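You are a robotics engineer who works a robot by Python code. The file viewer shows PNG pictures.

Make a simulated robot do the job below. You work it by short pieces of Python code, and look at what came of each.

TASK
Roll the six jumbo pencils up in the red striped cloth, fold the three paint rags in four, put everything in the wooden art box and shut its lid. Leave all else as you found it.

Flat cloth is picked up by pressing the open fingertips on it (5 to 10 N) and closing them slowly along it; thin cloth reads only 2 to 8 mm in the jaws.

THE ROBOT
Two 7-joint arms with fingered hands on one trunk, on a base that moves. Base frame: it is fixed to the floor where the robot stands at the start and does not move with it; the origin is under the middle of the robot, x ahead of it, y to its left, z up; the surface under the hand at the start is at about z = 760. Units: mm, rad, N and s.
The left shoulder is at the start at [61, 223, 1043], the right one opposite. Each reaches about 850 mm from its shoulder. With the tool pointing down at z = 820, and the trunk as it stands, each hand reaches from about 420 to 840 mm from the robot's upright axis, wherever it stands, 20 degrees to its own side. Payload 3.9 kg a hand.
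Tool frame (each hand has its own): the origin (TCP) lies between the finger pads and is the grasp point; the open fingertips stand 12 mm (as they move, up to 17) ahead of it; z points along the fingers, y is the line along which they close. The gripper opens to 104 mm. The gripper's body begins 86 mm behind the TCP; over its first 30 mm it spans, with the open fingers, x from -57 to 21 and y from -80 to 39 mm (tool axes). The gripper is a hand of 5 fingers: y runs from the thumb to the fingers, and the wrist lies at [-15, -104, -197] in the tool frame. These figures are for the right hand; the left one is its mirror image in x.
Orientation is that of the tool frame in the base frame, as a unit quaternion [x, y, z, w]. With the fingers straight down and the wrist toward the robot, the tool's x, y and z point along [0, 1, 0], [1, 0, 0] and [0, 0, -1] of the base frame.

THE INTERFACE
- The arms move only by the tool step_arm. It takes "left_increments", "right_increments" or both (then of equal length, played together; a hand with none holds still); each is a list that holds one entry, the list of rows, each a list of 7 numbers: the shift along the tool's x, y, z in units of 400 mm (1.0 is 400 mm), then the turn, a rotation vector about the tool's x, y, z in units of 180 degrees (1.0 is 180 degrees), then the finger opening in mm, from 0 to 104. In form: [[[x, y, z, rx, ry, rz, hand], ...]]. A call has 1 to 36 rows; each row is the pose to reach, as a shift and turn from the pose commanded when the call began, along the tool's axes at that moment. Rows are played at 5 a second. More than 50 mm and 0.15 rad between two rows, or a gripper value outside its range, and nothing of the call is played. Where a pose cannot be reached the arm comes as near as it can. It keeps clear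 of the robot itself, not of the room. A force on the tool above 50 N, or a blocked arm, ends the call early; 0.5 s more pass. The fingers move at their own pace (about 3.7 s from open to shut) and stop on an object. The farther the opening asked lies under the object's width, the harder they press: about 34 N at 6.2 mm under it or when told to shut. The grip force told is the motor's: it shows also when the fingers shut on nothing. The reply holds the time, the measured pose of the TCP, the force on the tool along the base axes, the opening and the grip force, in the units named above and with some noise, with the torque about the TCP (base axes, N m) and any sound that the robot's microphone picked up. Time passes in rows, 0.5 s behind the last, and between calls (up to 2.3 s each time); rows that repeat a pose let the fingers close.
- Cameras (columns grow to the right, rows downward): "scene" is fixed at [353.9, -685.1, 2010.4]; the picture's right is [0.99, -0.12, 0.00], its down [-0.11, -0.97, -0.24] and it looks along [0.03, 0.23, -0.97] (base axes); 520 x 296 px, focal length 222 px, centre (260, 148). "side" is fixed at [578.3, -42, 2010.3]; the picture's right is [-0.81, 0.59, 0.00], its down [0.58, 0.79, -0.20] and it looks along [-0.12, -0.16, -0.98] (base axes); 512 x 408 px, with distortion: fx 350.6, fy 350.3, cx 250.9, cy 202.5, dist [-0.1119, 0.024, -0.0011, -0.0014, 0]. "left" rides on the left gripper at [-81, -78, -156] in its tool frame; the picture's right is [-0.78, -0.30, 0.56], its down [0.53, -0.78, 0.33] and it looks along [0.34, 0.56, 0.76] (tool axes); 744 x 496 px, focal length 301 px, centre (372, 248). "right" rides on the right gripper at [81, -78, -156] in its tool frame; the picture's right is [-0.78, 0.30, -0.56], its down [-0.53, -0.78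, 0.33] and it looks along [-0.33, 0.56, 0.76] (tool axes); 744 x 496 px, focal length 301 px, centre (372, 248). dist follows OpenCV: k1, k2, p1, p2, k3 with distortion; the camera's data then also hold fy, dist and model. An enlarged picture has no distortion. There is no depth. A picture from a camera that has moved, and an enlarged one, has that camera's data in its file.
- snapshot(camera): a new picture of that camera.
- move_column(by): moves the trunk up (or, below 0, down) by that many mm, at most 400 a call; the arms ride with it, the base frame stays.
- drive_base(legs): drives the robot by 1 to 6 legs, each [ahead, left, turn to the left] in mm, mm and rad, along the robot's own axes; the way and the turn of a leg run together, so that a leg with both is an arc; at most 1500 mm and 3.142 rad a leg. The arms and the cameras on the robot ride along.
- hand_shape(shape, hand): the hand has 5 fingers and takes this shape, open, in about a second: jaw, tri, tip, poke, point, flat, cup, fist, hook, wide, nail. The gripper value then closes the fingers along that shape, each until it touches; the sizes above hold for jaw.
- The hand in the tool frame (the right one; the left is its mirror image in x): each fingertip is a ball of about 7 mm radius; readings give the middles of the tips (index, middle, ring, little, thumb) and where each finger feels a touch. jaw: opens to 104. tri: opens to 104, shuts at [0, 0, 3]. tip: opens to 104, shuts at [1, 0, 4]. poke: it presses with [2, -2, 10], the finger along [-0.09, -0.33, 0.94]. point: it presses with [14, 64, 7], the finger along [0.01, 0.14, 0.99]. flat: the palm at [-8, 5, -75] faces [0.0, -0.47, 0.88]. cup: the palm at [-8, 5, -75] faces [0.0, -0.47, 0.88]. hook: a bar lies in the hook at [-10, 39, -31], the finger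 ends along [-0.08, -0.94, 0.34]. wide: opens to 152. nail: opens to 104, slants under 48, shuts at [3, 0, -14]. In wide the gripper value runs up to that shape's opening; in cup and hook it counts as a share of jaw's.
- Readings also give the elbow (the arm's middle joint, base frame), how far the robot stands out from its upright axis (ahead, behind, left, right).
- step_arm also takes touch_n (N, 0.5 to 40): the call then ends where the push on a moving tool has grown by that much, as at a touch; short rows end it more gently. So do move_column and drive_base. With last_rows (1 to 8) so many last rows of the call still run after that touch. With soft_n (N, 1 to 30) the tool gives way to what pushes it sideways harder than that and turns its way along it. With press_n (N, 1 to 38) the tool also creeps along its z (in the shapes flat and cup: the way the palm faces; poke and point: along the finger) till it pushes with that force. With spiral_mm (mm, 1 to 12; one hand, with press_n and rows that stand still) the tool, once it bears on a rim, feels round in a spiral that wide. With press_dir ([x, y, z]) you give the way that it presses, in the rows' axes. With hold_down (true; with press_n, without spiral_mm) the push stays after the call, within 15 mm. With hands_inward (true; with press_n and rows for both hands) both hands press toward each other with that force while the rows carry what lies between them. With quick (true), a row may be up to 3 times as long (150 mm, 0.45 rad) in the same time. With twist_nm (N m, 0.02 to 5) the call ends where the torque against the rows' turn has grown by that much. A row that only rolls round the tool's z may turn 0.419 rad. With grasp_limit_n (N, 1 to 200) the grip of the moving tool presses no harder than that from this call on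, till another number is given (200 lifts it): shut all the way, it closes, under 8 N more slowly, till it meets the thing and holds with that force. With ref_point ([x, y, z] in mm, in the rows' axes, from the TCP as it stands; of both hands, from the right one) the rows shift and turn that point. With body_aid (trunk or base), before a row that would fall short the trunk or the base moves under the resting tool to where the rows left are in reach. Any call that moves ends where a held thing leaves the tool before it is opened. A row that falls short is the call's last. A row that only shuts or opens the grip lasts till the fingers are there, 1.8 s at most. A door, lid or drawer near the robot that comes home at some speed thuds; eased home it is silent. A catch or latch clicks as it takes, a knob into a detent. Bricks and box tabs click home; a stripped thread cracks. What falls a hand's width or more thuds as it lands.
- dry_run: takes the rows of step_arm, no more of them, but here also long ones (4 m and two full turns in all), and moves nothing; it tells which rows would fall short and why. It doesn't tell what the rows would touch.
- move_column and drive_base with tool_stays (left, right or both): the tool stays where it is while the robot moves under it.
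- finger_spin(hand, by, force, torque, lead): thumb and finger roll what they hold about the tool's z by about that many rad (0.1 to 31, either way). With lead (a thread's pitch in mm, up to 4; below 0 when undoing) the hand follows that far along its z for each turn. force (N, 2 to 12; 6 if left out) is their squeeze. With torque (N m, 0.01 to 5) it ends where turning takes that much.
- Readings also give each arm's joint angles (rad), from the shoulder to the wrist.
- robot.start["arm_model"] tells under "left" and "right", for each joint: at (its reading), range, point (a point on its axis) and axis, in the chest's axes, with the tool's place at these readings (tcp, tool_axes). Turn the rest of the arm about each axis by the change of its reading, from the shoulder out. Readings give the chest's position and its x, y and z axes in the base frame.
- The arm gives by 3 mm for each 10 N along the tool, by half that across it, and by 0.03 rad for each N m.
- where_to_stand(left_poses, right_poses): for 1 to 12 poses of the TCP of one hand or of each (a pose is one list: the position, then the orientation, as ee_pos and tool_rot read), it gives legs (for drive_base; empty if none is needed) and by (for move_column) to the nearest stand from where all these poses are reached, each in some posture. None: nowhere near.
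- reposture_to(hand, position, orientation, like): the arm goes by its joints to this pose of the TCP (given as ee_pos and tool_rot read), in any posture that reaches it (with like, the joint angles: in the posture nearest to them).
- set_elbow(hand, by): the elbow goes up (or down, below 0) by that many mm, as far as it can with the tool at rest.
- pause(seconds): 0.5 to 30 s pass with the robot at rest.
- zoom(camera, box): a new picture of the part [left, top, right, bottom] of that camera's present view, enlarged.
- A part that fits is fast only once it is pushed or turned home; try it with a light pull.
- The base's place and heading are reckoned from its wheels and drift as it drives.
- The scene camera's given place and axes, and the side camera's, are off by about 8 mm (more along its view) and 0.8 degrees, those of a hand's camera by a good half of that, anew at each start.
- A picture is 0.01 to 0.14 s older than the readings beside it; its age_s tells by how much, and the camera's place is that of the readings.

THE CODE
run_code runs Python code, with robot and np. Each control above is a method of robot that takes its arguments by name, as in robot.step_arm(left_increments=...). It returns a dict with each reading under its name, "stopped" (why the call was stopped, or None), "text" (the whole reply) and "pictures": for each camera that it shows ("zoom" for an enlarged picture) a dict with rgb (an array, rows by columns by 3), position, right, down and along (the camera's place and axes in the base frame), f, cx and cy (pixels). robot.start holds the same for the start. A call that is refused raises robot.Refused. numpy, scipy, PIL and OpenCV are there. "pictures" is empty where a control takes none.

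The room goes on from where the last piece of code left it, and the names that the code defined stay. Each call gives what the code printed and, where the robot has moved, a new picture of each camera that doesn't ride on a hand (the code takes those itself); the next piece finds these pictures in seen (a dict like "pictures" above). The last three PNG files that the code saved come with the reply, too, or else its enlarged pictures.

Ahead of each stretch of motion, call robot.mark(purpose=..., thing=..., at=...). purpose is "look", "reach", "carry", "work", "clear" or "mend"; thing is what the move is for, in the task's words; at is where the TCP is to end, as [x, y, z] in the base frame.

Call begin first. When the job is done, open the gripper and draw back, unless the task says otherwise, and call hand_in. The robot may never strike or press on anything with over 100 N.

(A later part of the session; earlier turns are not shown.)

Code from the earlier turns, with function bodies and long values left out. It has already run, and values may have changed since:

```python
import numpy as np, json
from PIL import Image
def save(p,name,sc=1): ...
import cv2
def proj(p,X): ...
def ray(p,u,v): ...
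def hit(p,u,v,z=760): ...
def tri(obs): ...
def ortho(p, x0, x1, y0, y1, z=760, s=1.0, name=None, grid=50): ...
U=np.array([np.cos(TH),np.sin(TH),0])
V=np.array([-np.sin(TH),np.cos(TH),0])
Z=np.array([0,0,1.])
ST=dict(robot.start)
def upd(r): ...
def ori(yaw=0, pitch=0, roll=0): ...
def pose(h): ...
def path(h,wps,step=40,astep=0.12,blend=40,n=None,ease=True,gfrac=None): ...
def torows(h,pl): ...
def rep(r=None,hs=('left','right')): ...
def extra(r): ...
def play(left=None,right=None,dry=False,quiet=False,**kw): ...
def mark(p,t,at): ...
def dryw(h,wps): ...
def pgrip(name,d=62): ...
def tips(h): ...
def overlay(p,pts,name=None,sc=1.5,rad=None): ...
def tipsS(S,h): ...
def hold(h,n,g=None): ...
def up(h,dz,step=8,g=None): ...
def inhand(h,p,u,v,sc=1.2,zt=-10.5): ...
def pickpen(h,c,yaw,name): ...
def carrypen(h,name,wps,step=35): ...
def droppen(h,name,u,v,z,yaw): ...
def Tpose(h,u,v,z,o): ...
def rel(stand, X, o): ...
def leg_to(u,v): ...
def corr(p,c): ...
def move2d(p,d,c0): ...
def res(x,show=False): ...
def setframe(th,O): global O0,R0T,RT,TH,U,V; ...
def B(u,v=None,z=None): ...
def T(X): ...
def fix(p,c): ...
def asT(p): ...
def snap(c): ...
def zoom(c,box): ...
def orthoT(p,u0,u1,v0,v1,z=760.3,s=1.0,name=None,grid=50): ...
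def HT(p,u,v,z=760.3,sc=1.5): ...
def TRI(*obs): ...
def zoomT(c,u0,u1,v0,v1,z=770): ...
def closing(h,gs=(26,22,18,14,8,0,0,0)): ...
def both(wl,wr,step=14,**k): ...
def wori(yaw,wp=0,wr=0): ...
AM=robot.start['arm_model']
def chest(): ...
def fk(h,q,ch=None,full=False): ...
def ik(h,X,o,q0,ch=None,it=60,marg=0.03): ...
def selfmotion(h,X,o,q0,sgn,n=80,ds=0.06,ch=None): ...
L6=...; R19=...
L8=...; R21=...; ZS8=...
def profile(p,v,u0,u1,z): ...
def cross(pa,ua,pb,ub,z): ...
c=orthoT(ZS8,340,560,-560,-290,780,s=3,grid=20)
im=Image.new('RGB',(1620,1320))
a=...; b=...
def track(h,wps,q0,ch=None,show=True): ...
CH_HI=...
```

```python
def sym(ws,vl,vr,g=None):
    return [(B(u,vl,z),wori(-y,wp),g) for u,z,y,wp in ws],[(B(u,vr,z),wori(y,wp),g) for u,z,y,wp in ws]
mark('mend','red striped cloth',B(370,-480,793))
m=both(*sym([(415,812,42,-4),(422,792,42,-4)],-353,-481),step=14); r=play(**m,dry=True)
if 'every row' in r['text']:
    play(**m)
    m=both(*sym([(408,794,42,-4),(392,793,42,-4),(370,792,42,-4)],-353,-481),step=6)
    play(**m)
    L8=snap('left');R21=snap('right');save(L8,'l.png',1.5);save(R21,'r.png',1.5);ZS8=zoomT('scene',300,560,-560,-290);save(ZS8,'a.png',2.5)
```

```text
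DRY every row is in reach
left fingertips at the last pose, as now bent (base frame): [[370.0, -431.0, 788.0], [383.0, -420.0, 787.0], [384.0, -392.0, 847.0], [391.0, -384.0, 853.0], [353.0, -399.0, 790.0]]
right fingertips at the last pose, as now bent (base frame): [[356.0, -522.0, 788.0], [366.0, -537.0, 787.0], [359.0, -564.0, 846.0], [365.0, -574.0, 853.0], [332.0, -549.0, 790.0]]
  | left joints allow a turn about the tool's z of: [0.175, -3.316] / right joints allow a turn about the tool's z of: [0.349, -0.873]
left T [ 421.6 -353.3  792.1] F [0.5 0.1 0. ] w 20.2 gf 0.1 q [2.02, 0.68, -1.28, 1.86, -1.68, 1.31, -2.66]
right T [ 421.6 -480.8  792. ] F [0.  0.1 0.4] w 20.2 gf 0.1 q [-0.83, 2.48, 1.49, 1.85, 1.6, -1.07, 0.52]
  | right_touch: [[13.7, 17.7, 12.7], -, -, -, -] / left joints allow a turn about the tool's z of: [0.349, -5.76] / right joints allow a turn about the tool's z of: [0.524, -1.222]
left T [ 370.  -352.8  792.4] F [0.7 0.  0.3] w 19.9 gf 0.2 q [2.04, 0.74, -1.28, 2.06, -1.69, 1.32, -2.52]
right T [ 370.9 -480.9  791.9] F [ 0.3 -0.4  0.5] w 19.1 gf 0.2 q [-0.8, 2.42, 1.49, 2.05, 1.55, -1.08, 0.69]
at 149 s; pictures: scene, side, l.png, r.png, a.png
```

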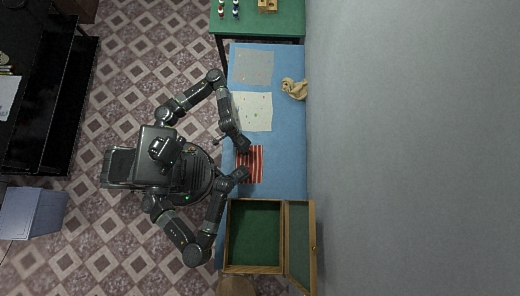

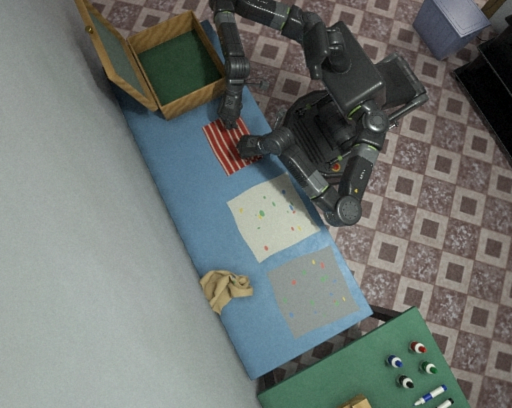

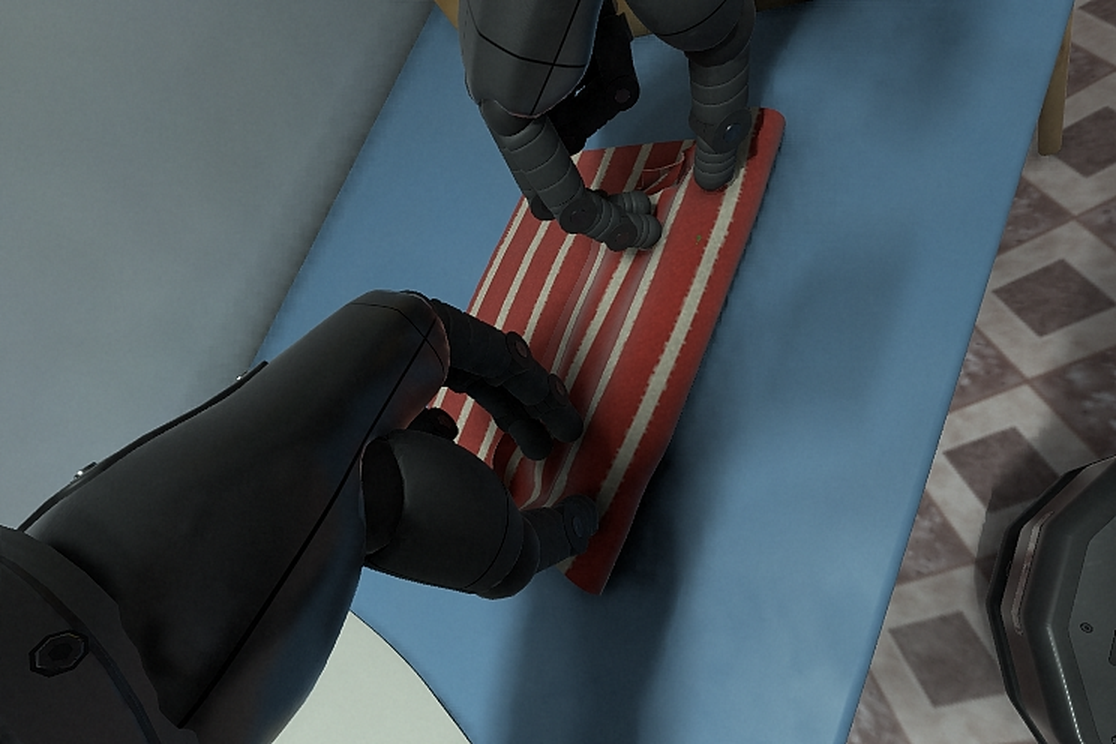

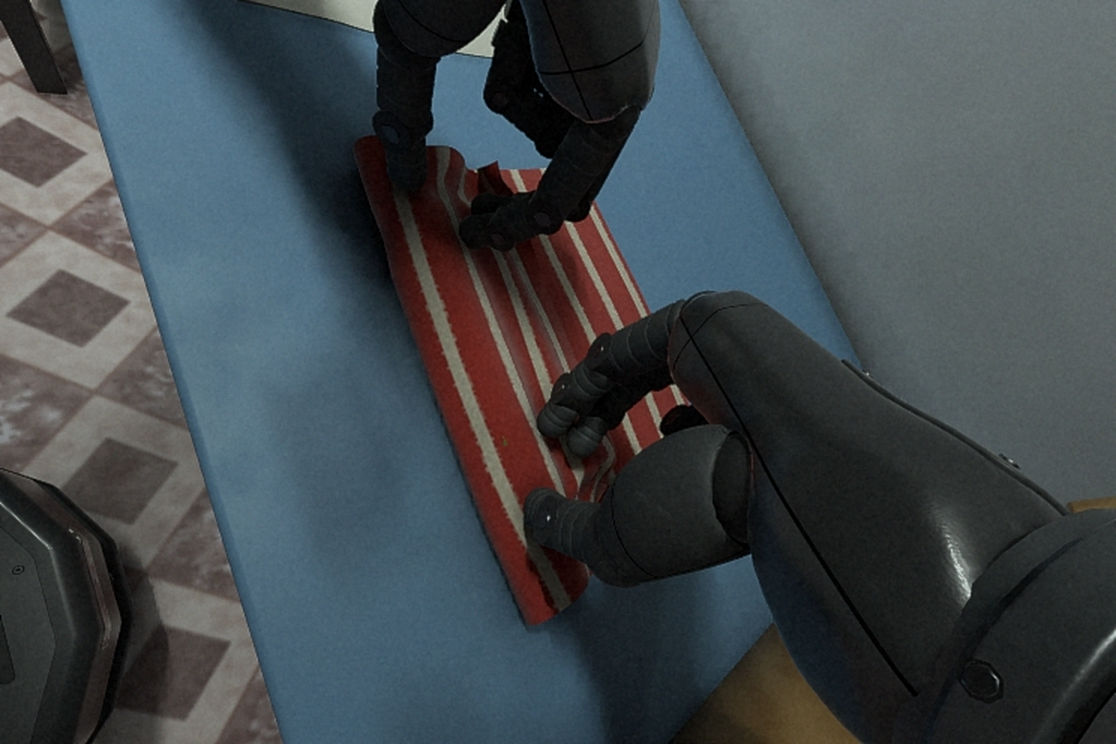

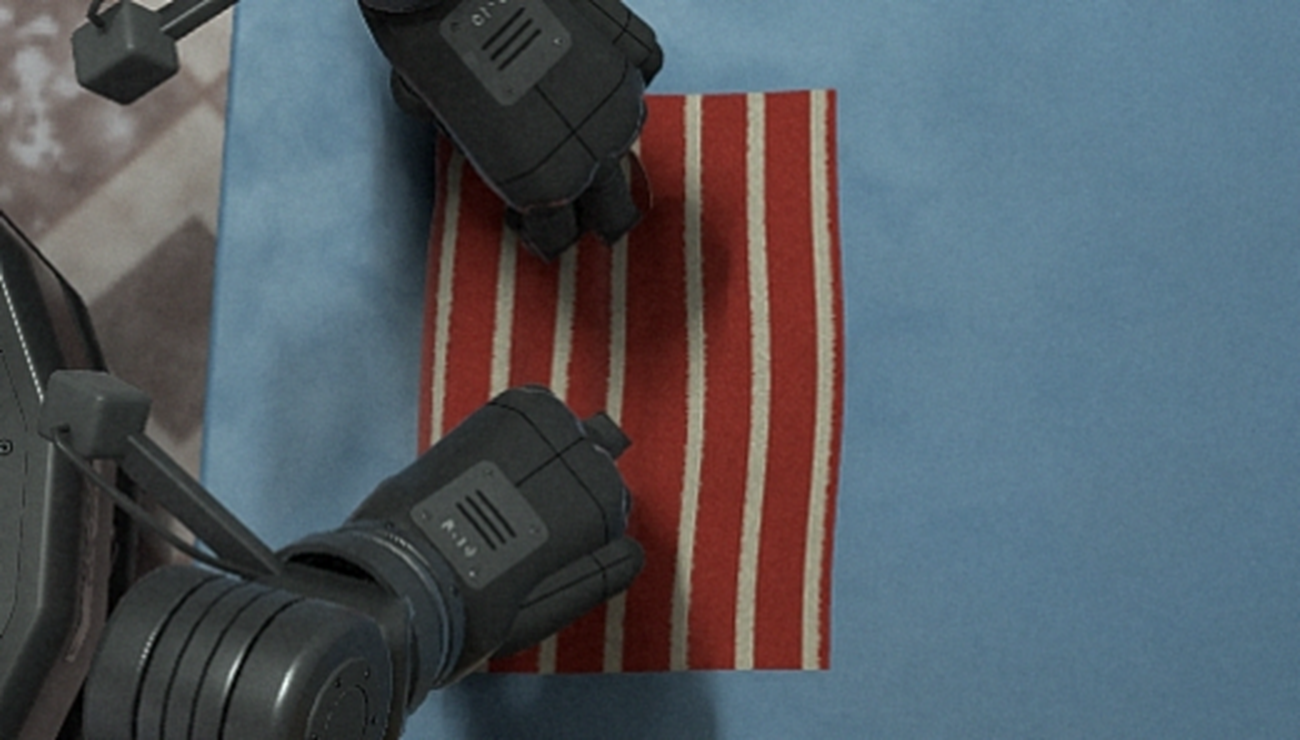

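```python
for v in(-415,):
    pa,pb=profile(L8,v,300,520,780),profile(ZS8,v,330,520,780);print(np.round(pa,1),np.round(pb,1))
a=orthoT(L8,300,520,-560,-290,780,s=3,grid=20);c=orthoT(ZS8,300,520,-560,-290,780,s=3,grid=20)
im=Image.new('RGB',(1620,660));im.paste(a,(0,0));im.paste(c,(810,0));im.save('o.png')
```

```text
[348.1 371.8 387.9 399.9 423.4 444.6 466.5] [339.5 346.6 369.  391.4 411.8 440.5 464.4 488.1]
at 149 s; pictures: o.png
```

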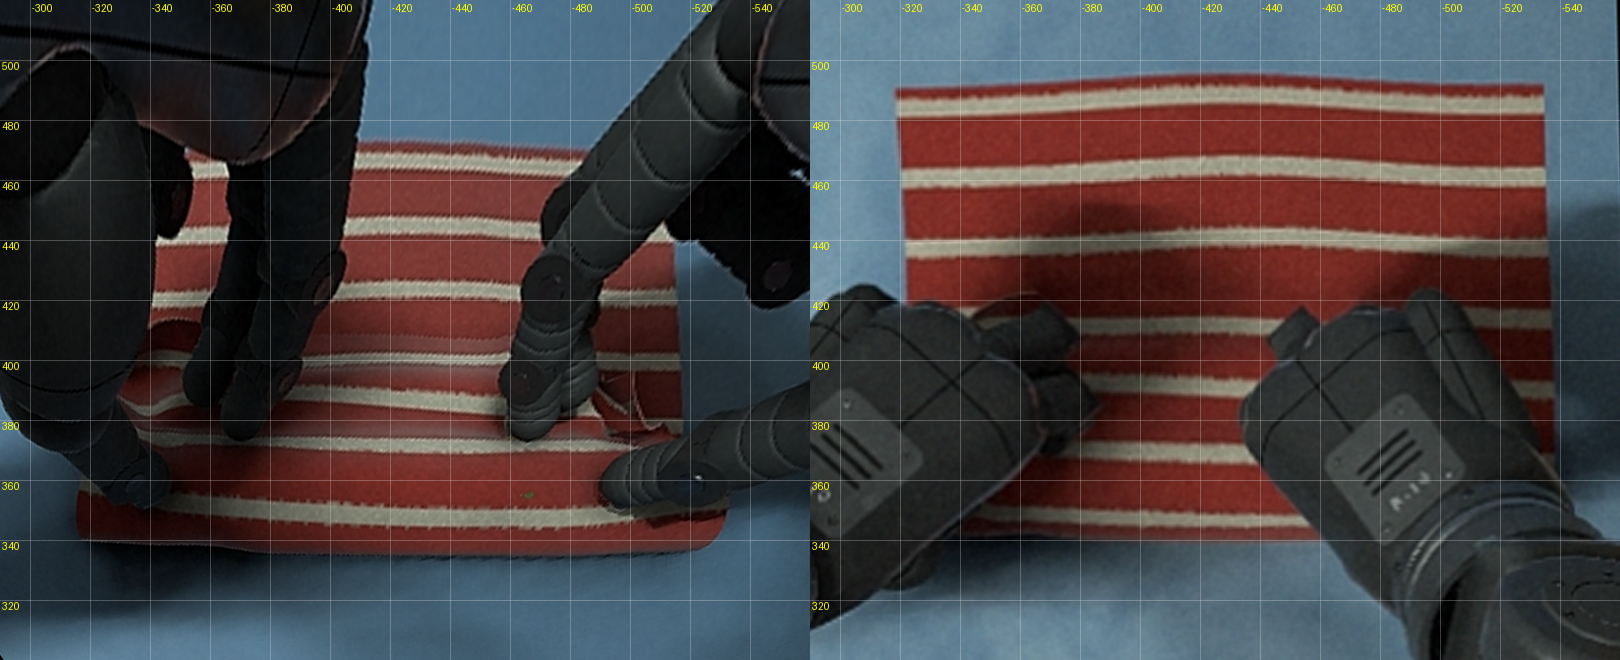

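```python
def spreadpose(w,ut=373,zt=788,zf=768.8,v=-424):
    ct=np.array([0,-(w/2+11),4+2*(w-52)/52]);cf=np.array([0,w/2+8-3*(w-52)/52,4.]); d=cf-ct
    ps=np.linspace(-25,0,251); e=[abs(wori(0,p).apply(d)[2]-(zf-zt)) for p in ps]; o=wori(0,ps[int(np.argmin(e))])
    return B(ut,v,zt)-o.apply(ct),o,w
p,o,_=spreadpose(52);print(T(p))
mark('mend','red striped cloth',p)
pr=path('right',[(B(368,-490,830),None),(B(340,-560,915),wori(35,0)),(B(335,-640,950),wori(30,0),50)],step=30)
pl=path('left',[(B(372,-350,822),None,24),(B(385,-365,828),wori(-30,-8),35),(p+Z*30,o,52)],n=len(pr)+3)
r=play(left=pl,right=pr,dry=True)
if 'every row' in r['text']:
    play(left=pl,right=pr)
    play(left=path('left',[(p+Z*1.5,o,52)],step=10),quiet=True)
    play(left=hold('left',3),press_n=3)
    L9=snap('left');save(L9,'l.png',1.5);save(zoomT('right',320,520,-540,-300),'r.png',1.3)
```

```text
[ 409.7 -424.   781.8]
DRY every row is in reach
left fingertips at the last pose, as now bent (base frame): [[357.0, -491.0, 805.0], [360.0, -475.0, 804.0], [355.0, -458.0, 868.0], [356.0, -447.0, 874.0], [325.0, -479.0, 814.0]]
right fingertips at the last pose, as now bent (base frame): [[251.0, -669.0, 946.0], [257.0, -686.0, 946.0], [241.0, -710.0, 1005.0], [245.0, -722.0, 1012.0], [222.0, -691.0, 947.0]]
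  | left joints allow a turn about the tool's z of: [1.047, -1.396] / right joints allow a turn about the tool's z of: [1.745, -1.92]
left T [ 409.8 -424.9  811.9] F [0.8 0.2 0.3] w 50.2 gf 0.0 q [2.22, 0.31, -1.43, 1.65, -1.7, 1.68, -1.82]
right T [ 335.4 -640.3  949.6] F [ 0.  -0.2  0.1] w 46.8 gf 0.1 q [-0.47, 2.06, 1.65, 1.98, 1.88, -1.47, 0.48]
  | left joints allow a turn about the tool's z of: [1.047, -1.571]
left T [ 409.2 -423.8  780.9] F [ 0.9 -0.1  1.9] w 50.2 gf 0.0 q [2.17, 0.32, -1.46, 1.69, -1.74, 1.64, -1.78]
at 155 s; pictures: scene, side, l.png, r.png
```

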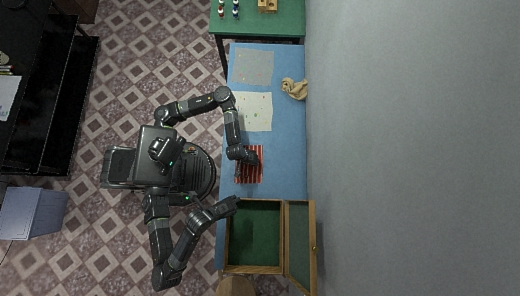

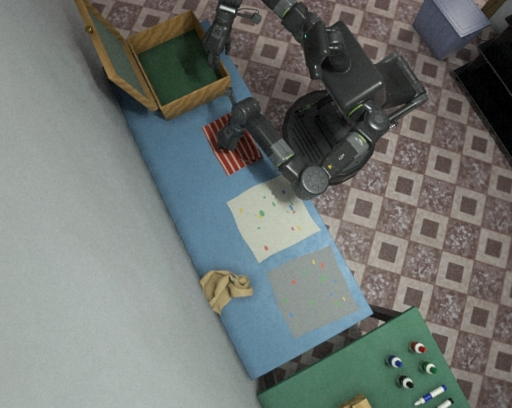

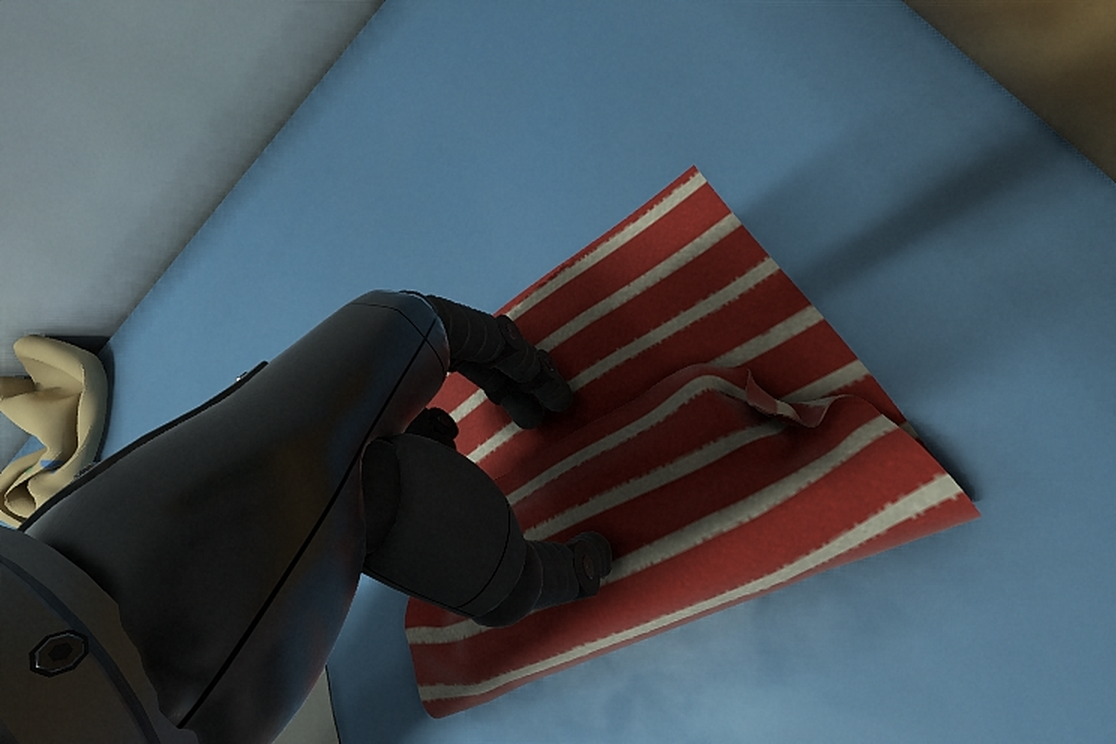

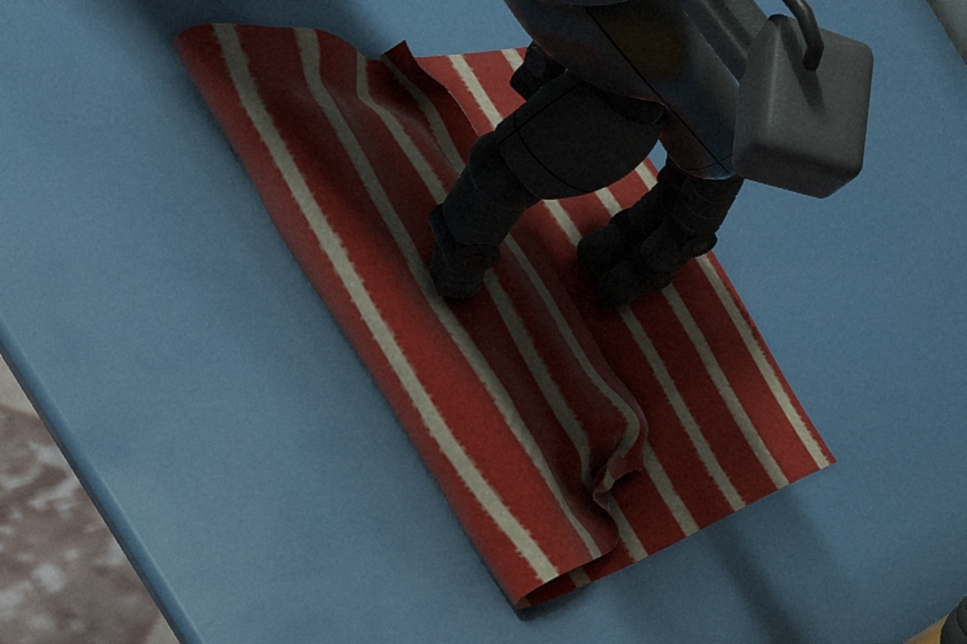

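```python
p0,_=pose('left'); off=p0-spreadpose(52)[0]
pl=[(spreadpose(w)[0]+off,spreadpose(w)[1],w) for w in np.arange(56,101,4.)]
play(left=pl+[pl[-1]],press_n=3.5)
L9=snap('left');save(L9,'l.png',1.5);R22=zoomT('right',320,560,-540,-300);save(R22,'r.png',1.3);ZS9=zoomT('scene',300,560,-560,-290);save(ZS9,'a.png',2.5)
```

```text
| left joints allow a turn about the tool's z of: [0.873, -1.571]
left T [ 433.4 -423.8  782.1] F [-0.3 -0.5  4.1] w 97.0 gf 0.1 q [2.18, 0.32, -1.48, 1.68, -1.83, 1.6, -1.8]
at 159 s; pictures: scene, side, l.png, r.png, a.png
```

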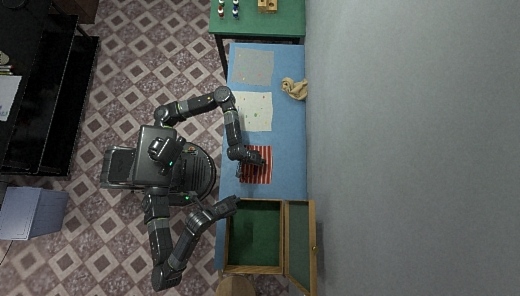

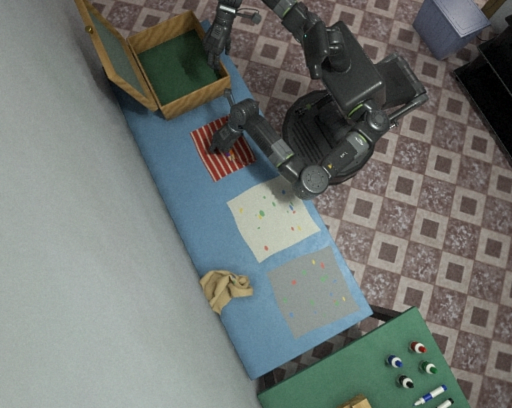

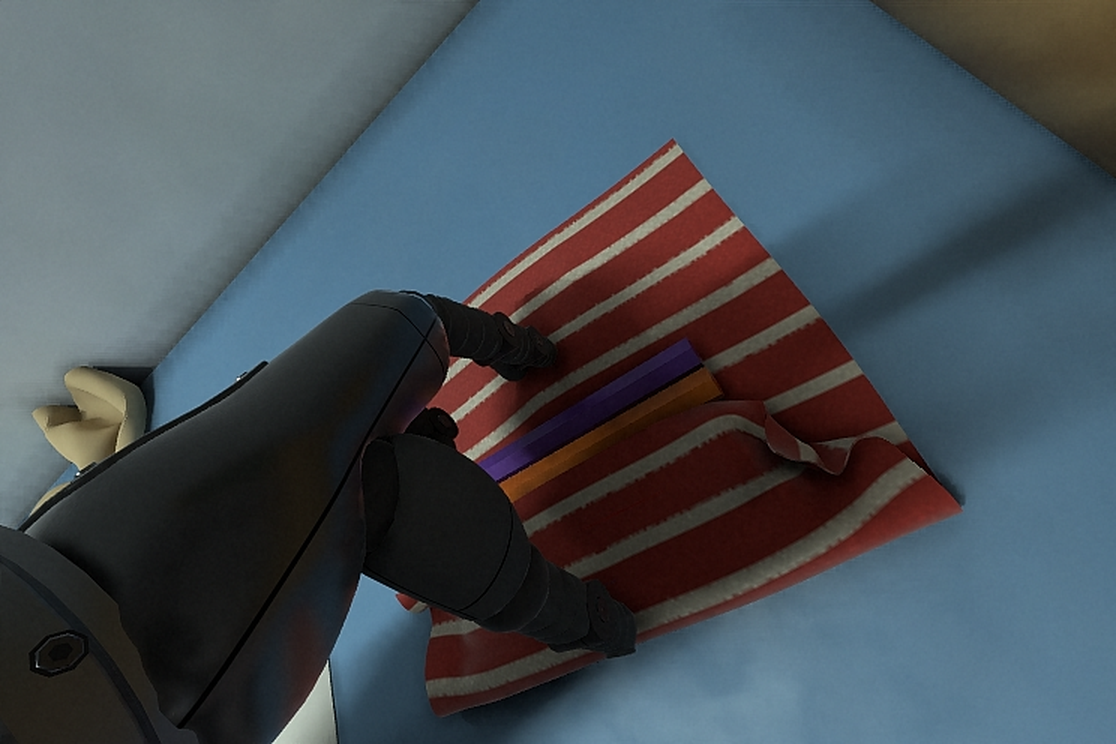

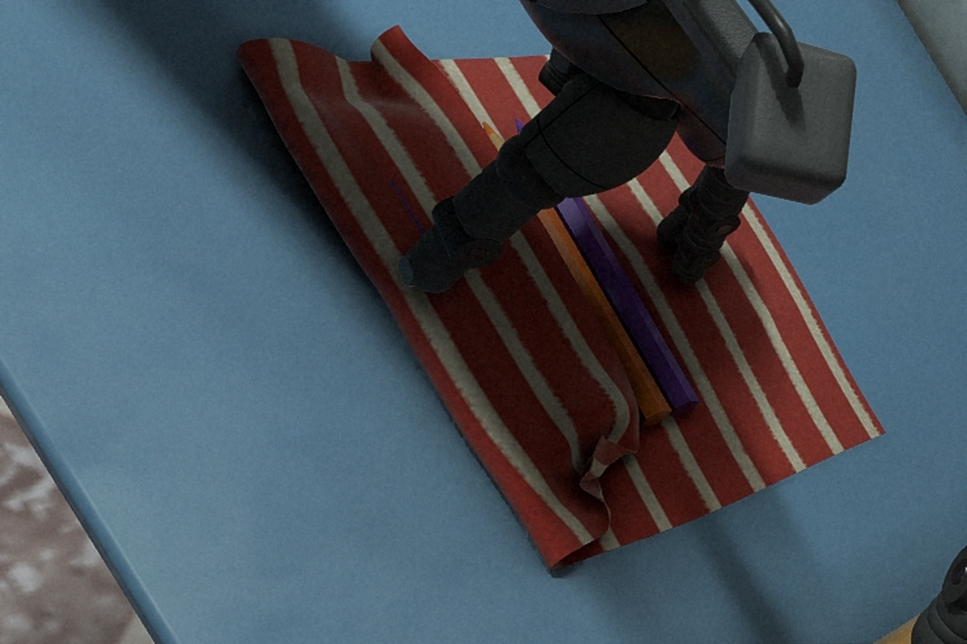

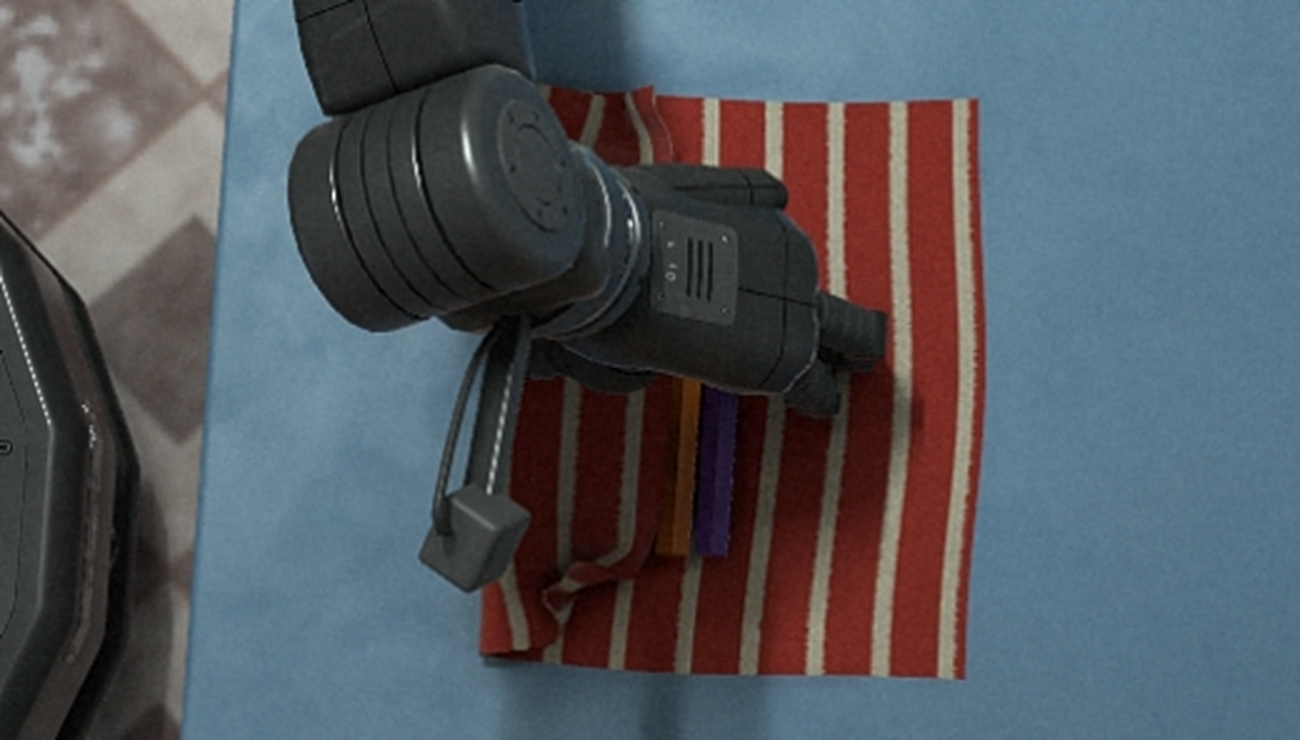

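```python
print('purple',HT(L9,692,352,767.5),HT(L9,490,470,767.5),'orange',HT(L9,712,382,767.5),'fold',HT(ZS9,503,500,772,2.5),HT(ZS9,482,650,772,2.5),'edge',HT(ZS9,668,450,778,2.5))
def sqpose(w,ut=355,z=776.5,v=-423): return B(ut+w/2+11,v,z),ori(0),w
mark('mend','six jumbo pencils',sqpose(50)[0])
p,o=pose('left')
play(left=path('left',[(p+Z*16,None,100),(sqpose(102,z=800)[0],ori(0),102),sqpose(102)],step=12,blend=12))
L10=snap('left');save(L10,'l.png',1.5);save(zoomT('right',320,560,-540,-300),'r.png',1.3)
```

```text
purple [ 449.1 -490.2  767.5] [ 453.6 -383.1  767.5] orange [ 434.9 -490.4  767.5] fold [ 371.1 -474.9  772. ] [ 365.7 -529.6  772. ] edge [ 431.2 -455.9  778. ]
  | left joints allow a turn about the tool's z of: [1.047, -5.236]
left T [ 416.3 -422.9  775. ] F [0.  0.1 0.2] w 102.1 gf 0.1 q [2.18, 0.36, -1.52, 1.9, -2.0, 1.59, -1.61]
at 160 s; pictures: scene, side, l.png, r.png
```

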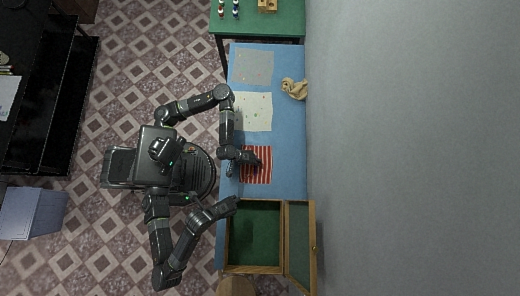

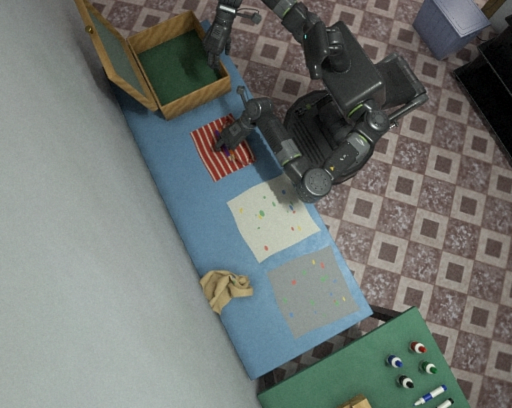

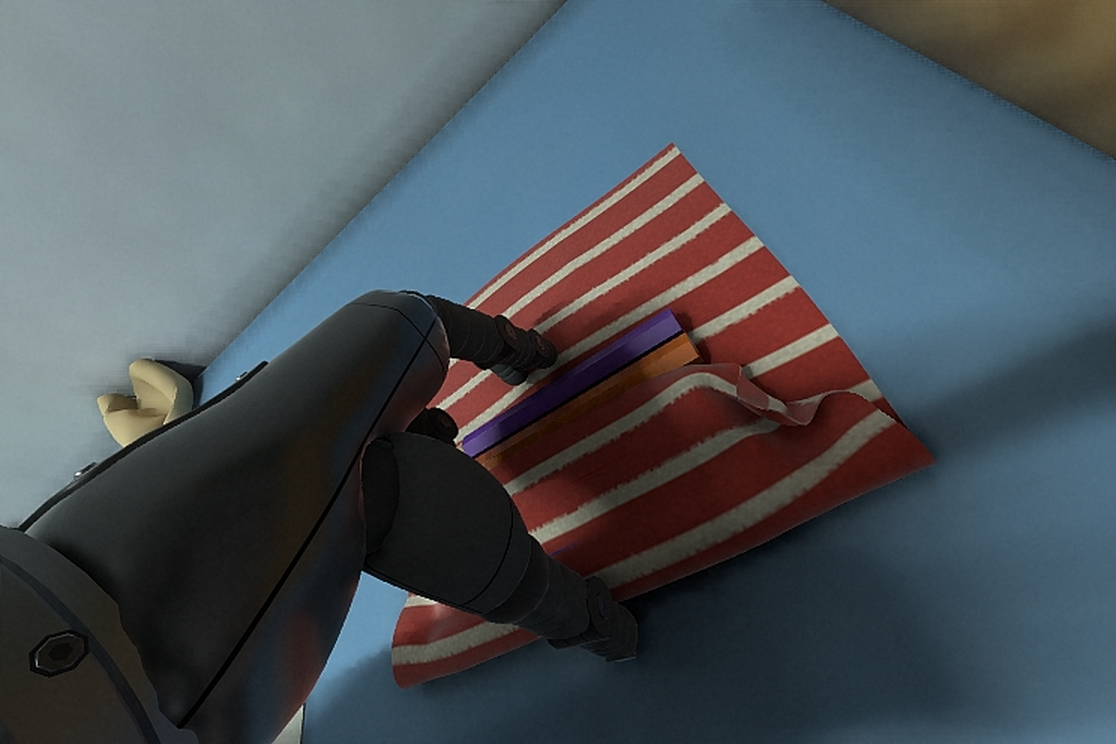

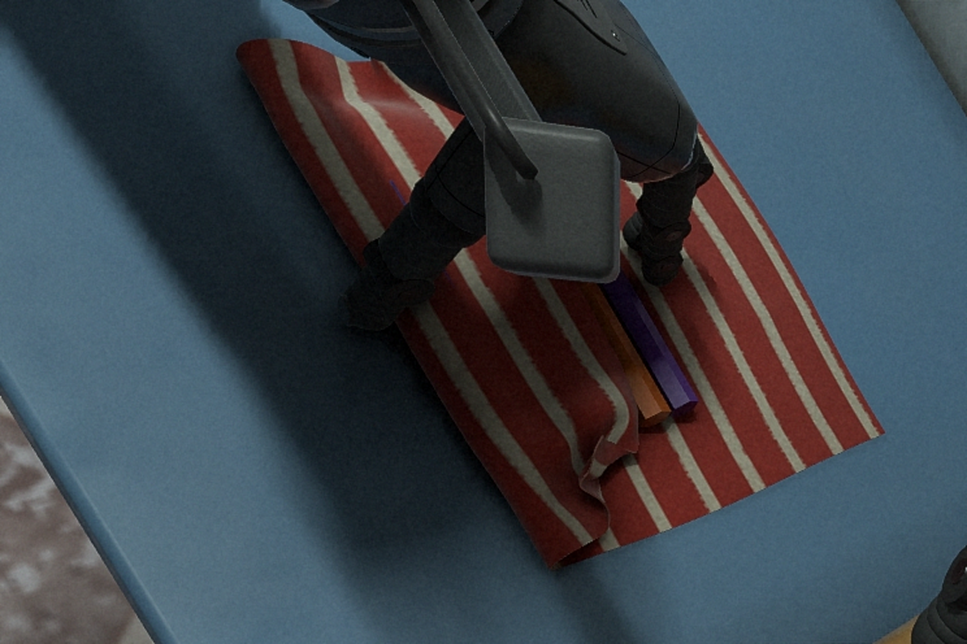

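```python
pl=[sqpose(w,ut=357) for w in np.arange(98,45,-4.)]
play(left=pl+[pl[-1]],grasp_limit_n=8)
print(ST['left_fingertips'])
L10=snap('left');save(L10,'l.png',1.5);save(zoomT('right',320,560,-540,-300),'r.png',1.3);ZS9=zoomT('scene',300,560,-560,-290);save(ZS9,'a.png',2.5)
```

```text
| left_touch: [[-9.6, 33.5, 7.9], [8.9, 32.8, 8.6], -, -, -] / left joints allow a turn about the tool's z of: [1.047, -5.236]
left T [ 391.4 -423.4  777.2] F [0.9 0.1 3.2] w 57.5 gf 5.1 q [2.2, 0.36, -1.52, 1.98, -1.99, 1.64, -1.54]
[[-9.1, 37.2, 4.4], [8.6, 36.6, 3.2], [25.0, -6.5, -61.3], [36.6, -6.7, -68.7], [-0.2, -33.5, 3.2]]
at 165 s; pictures: scene, side, l.png, r.png, a.png
```

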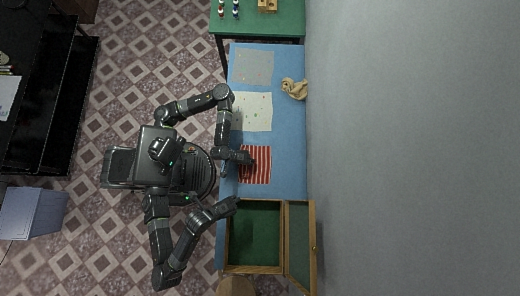

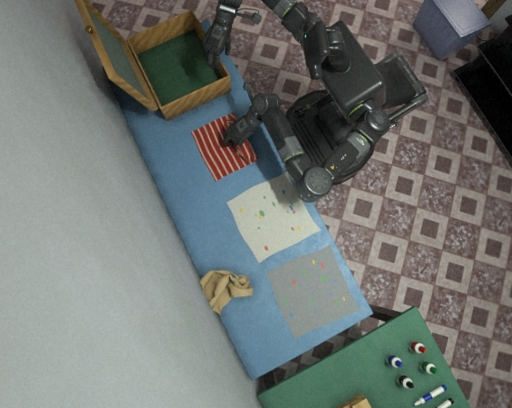

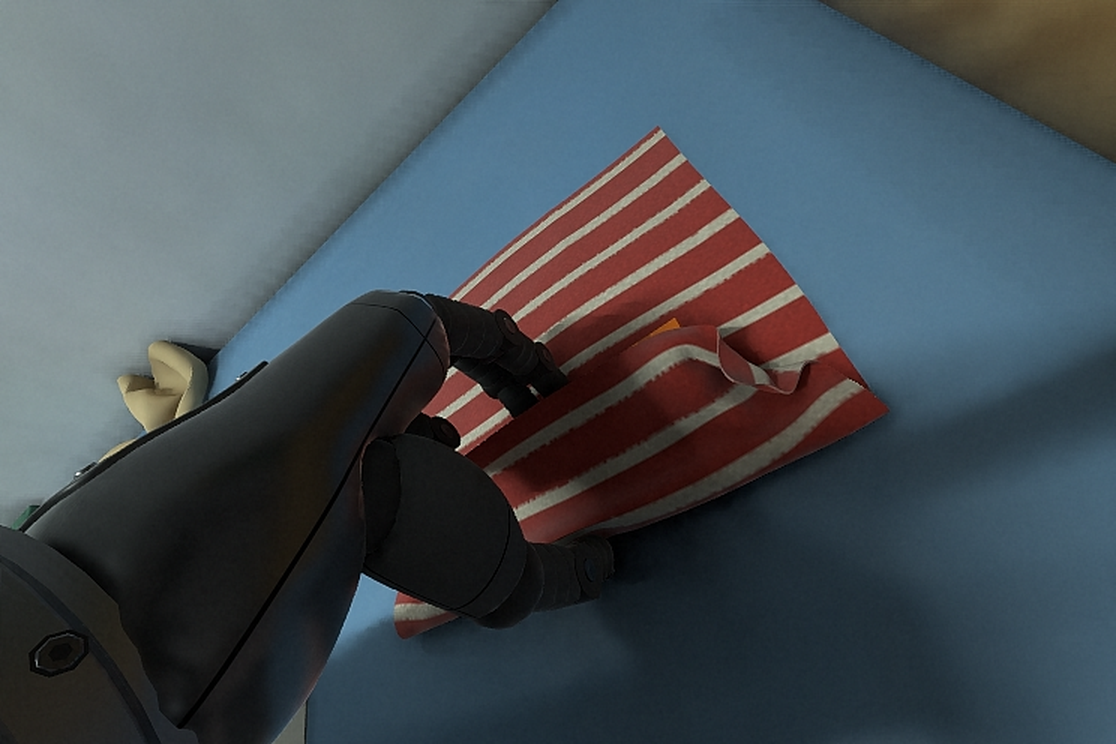

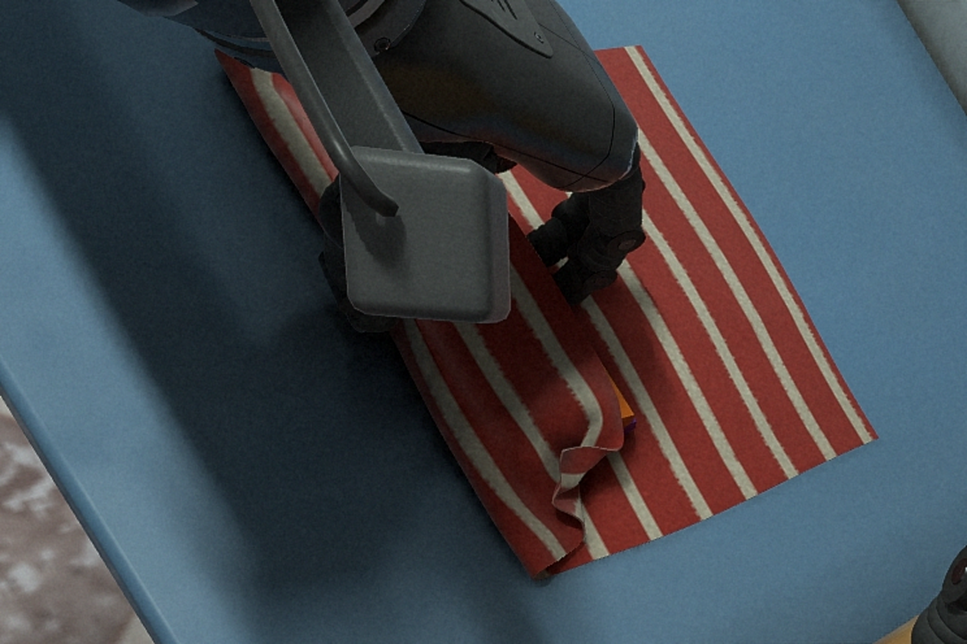

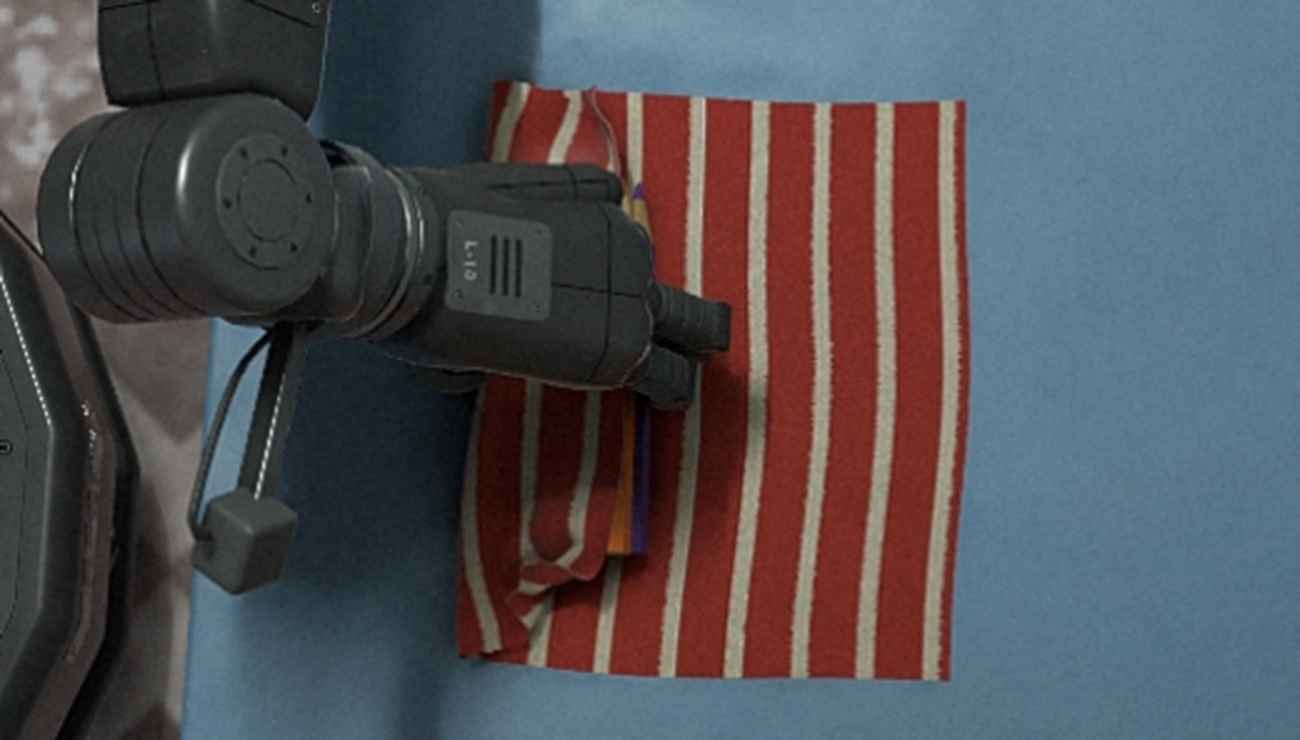

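```python
mark('clear','red striped cloth',B(400,-350,950))
p,o=pose('left')
play(left=[(p+U*2,o,62),(p+U*3+Z*1,o,68),(p+U*4+Z*8,o,72),(p+U*4+Z*24,o,72),(p+U*4+Z*45+V*8,o,70),(p+U*4+Z*60+V*25,o,66),(p+U*4+Z*65+V*40,o,62)],quiet=True)
r=upd(robot.move_column(by=120));extra(r);rep(r);print(T(ST['chest position']),ST['chest axes'],ST['trunk travel left (down, up)'])
L10=snap('left');save(L10,'l.png',1.5);save(zoomT('right',320,560,-540,-300),'r.png',1.3);ZS9=zoomT('scene',300,560,-560,-290);save(ZS9,'a.png',2.5)
```

```text
left T [ 396.8 -383.4  959. ] F [0.  0.5 0.2] w 62.2 gf 0.0 q [1.98, 0.44, -1.49, 1.78, -1.96, 1.56, -1.81]
right T [ 336.6 -640.3 1068. ] F [ 0.4 -0.2 -0.1] w 46.8 gf 0.2 q [-0.28, 2.24, 0.87, 1.86, 2.07, -1.02, 0.25]
[-124.2 -425.9 1049.7] [[0.9736, -0.1416, -0.1789], [0.1441, 0.9896, 0.001], [0.1769, -0.0268, 0.9839]] [-168.0, 223.0]
at 169 s; pictures: scene, side, l.png, r.png, a.png
```

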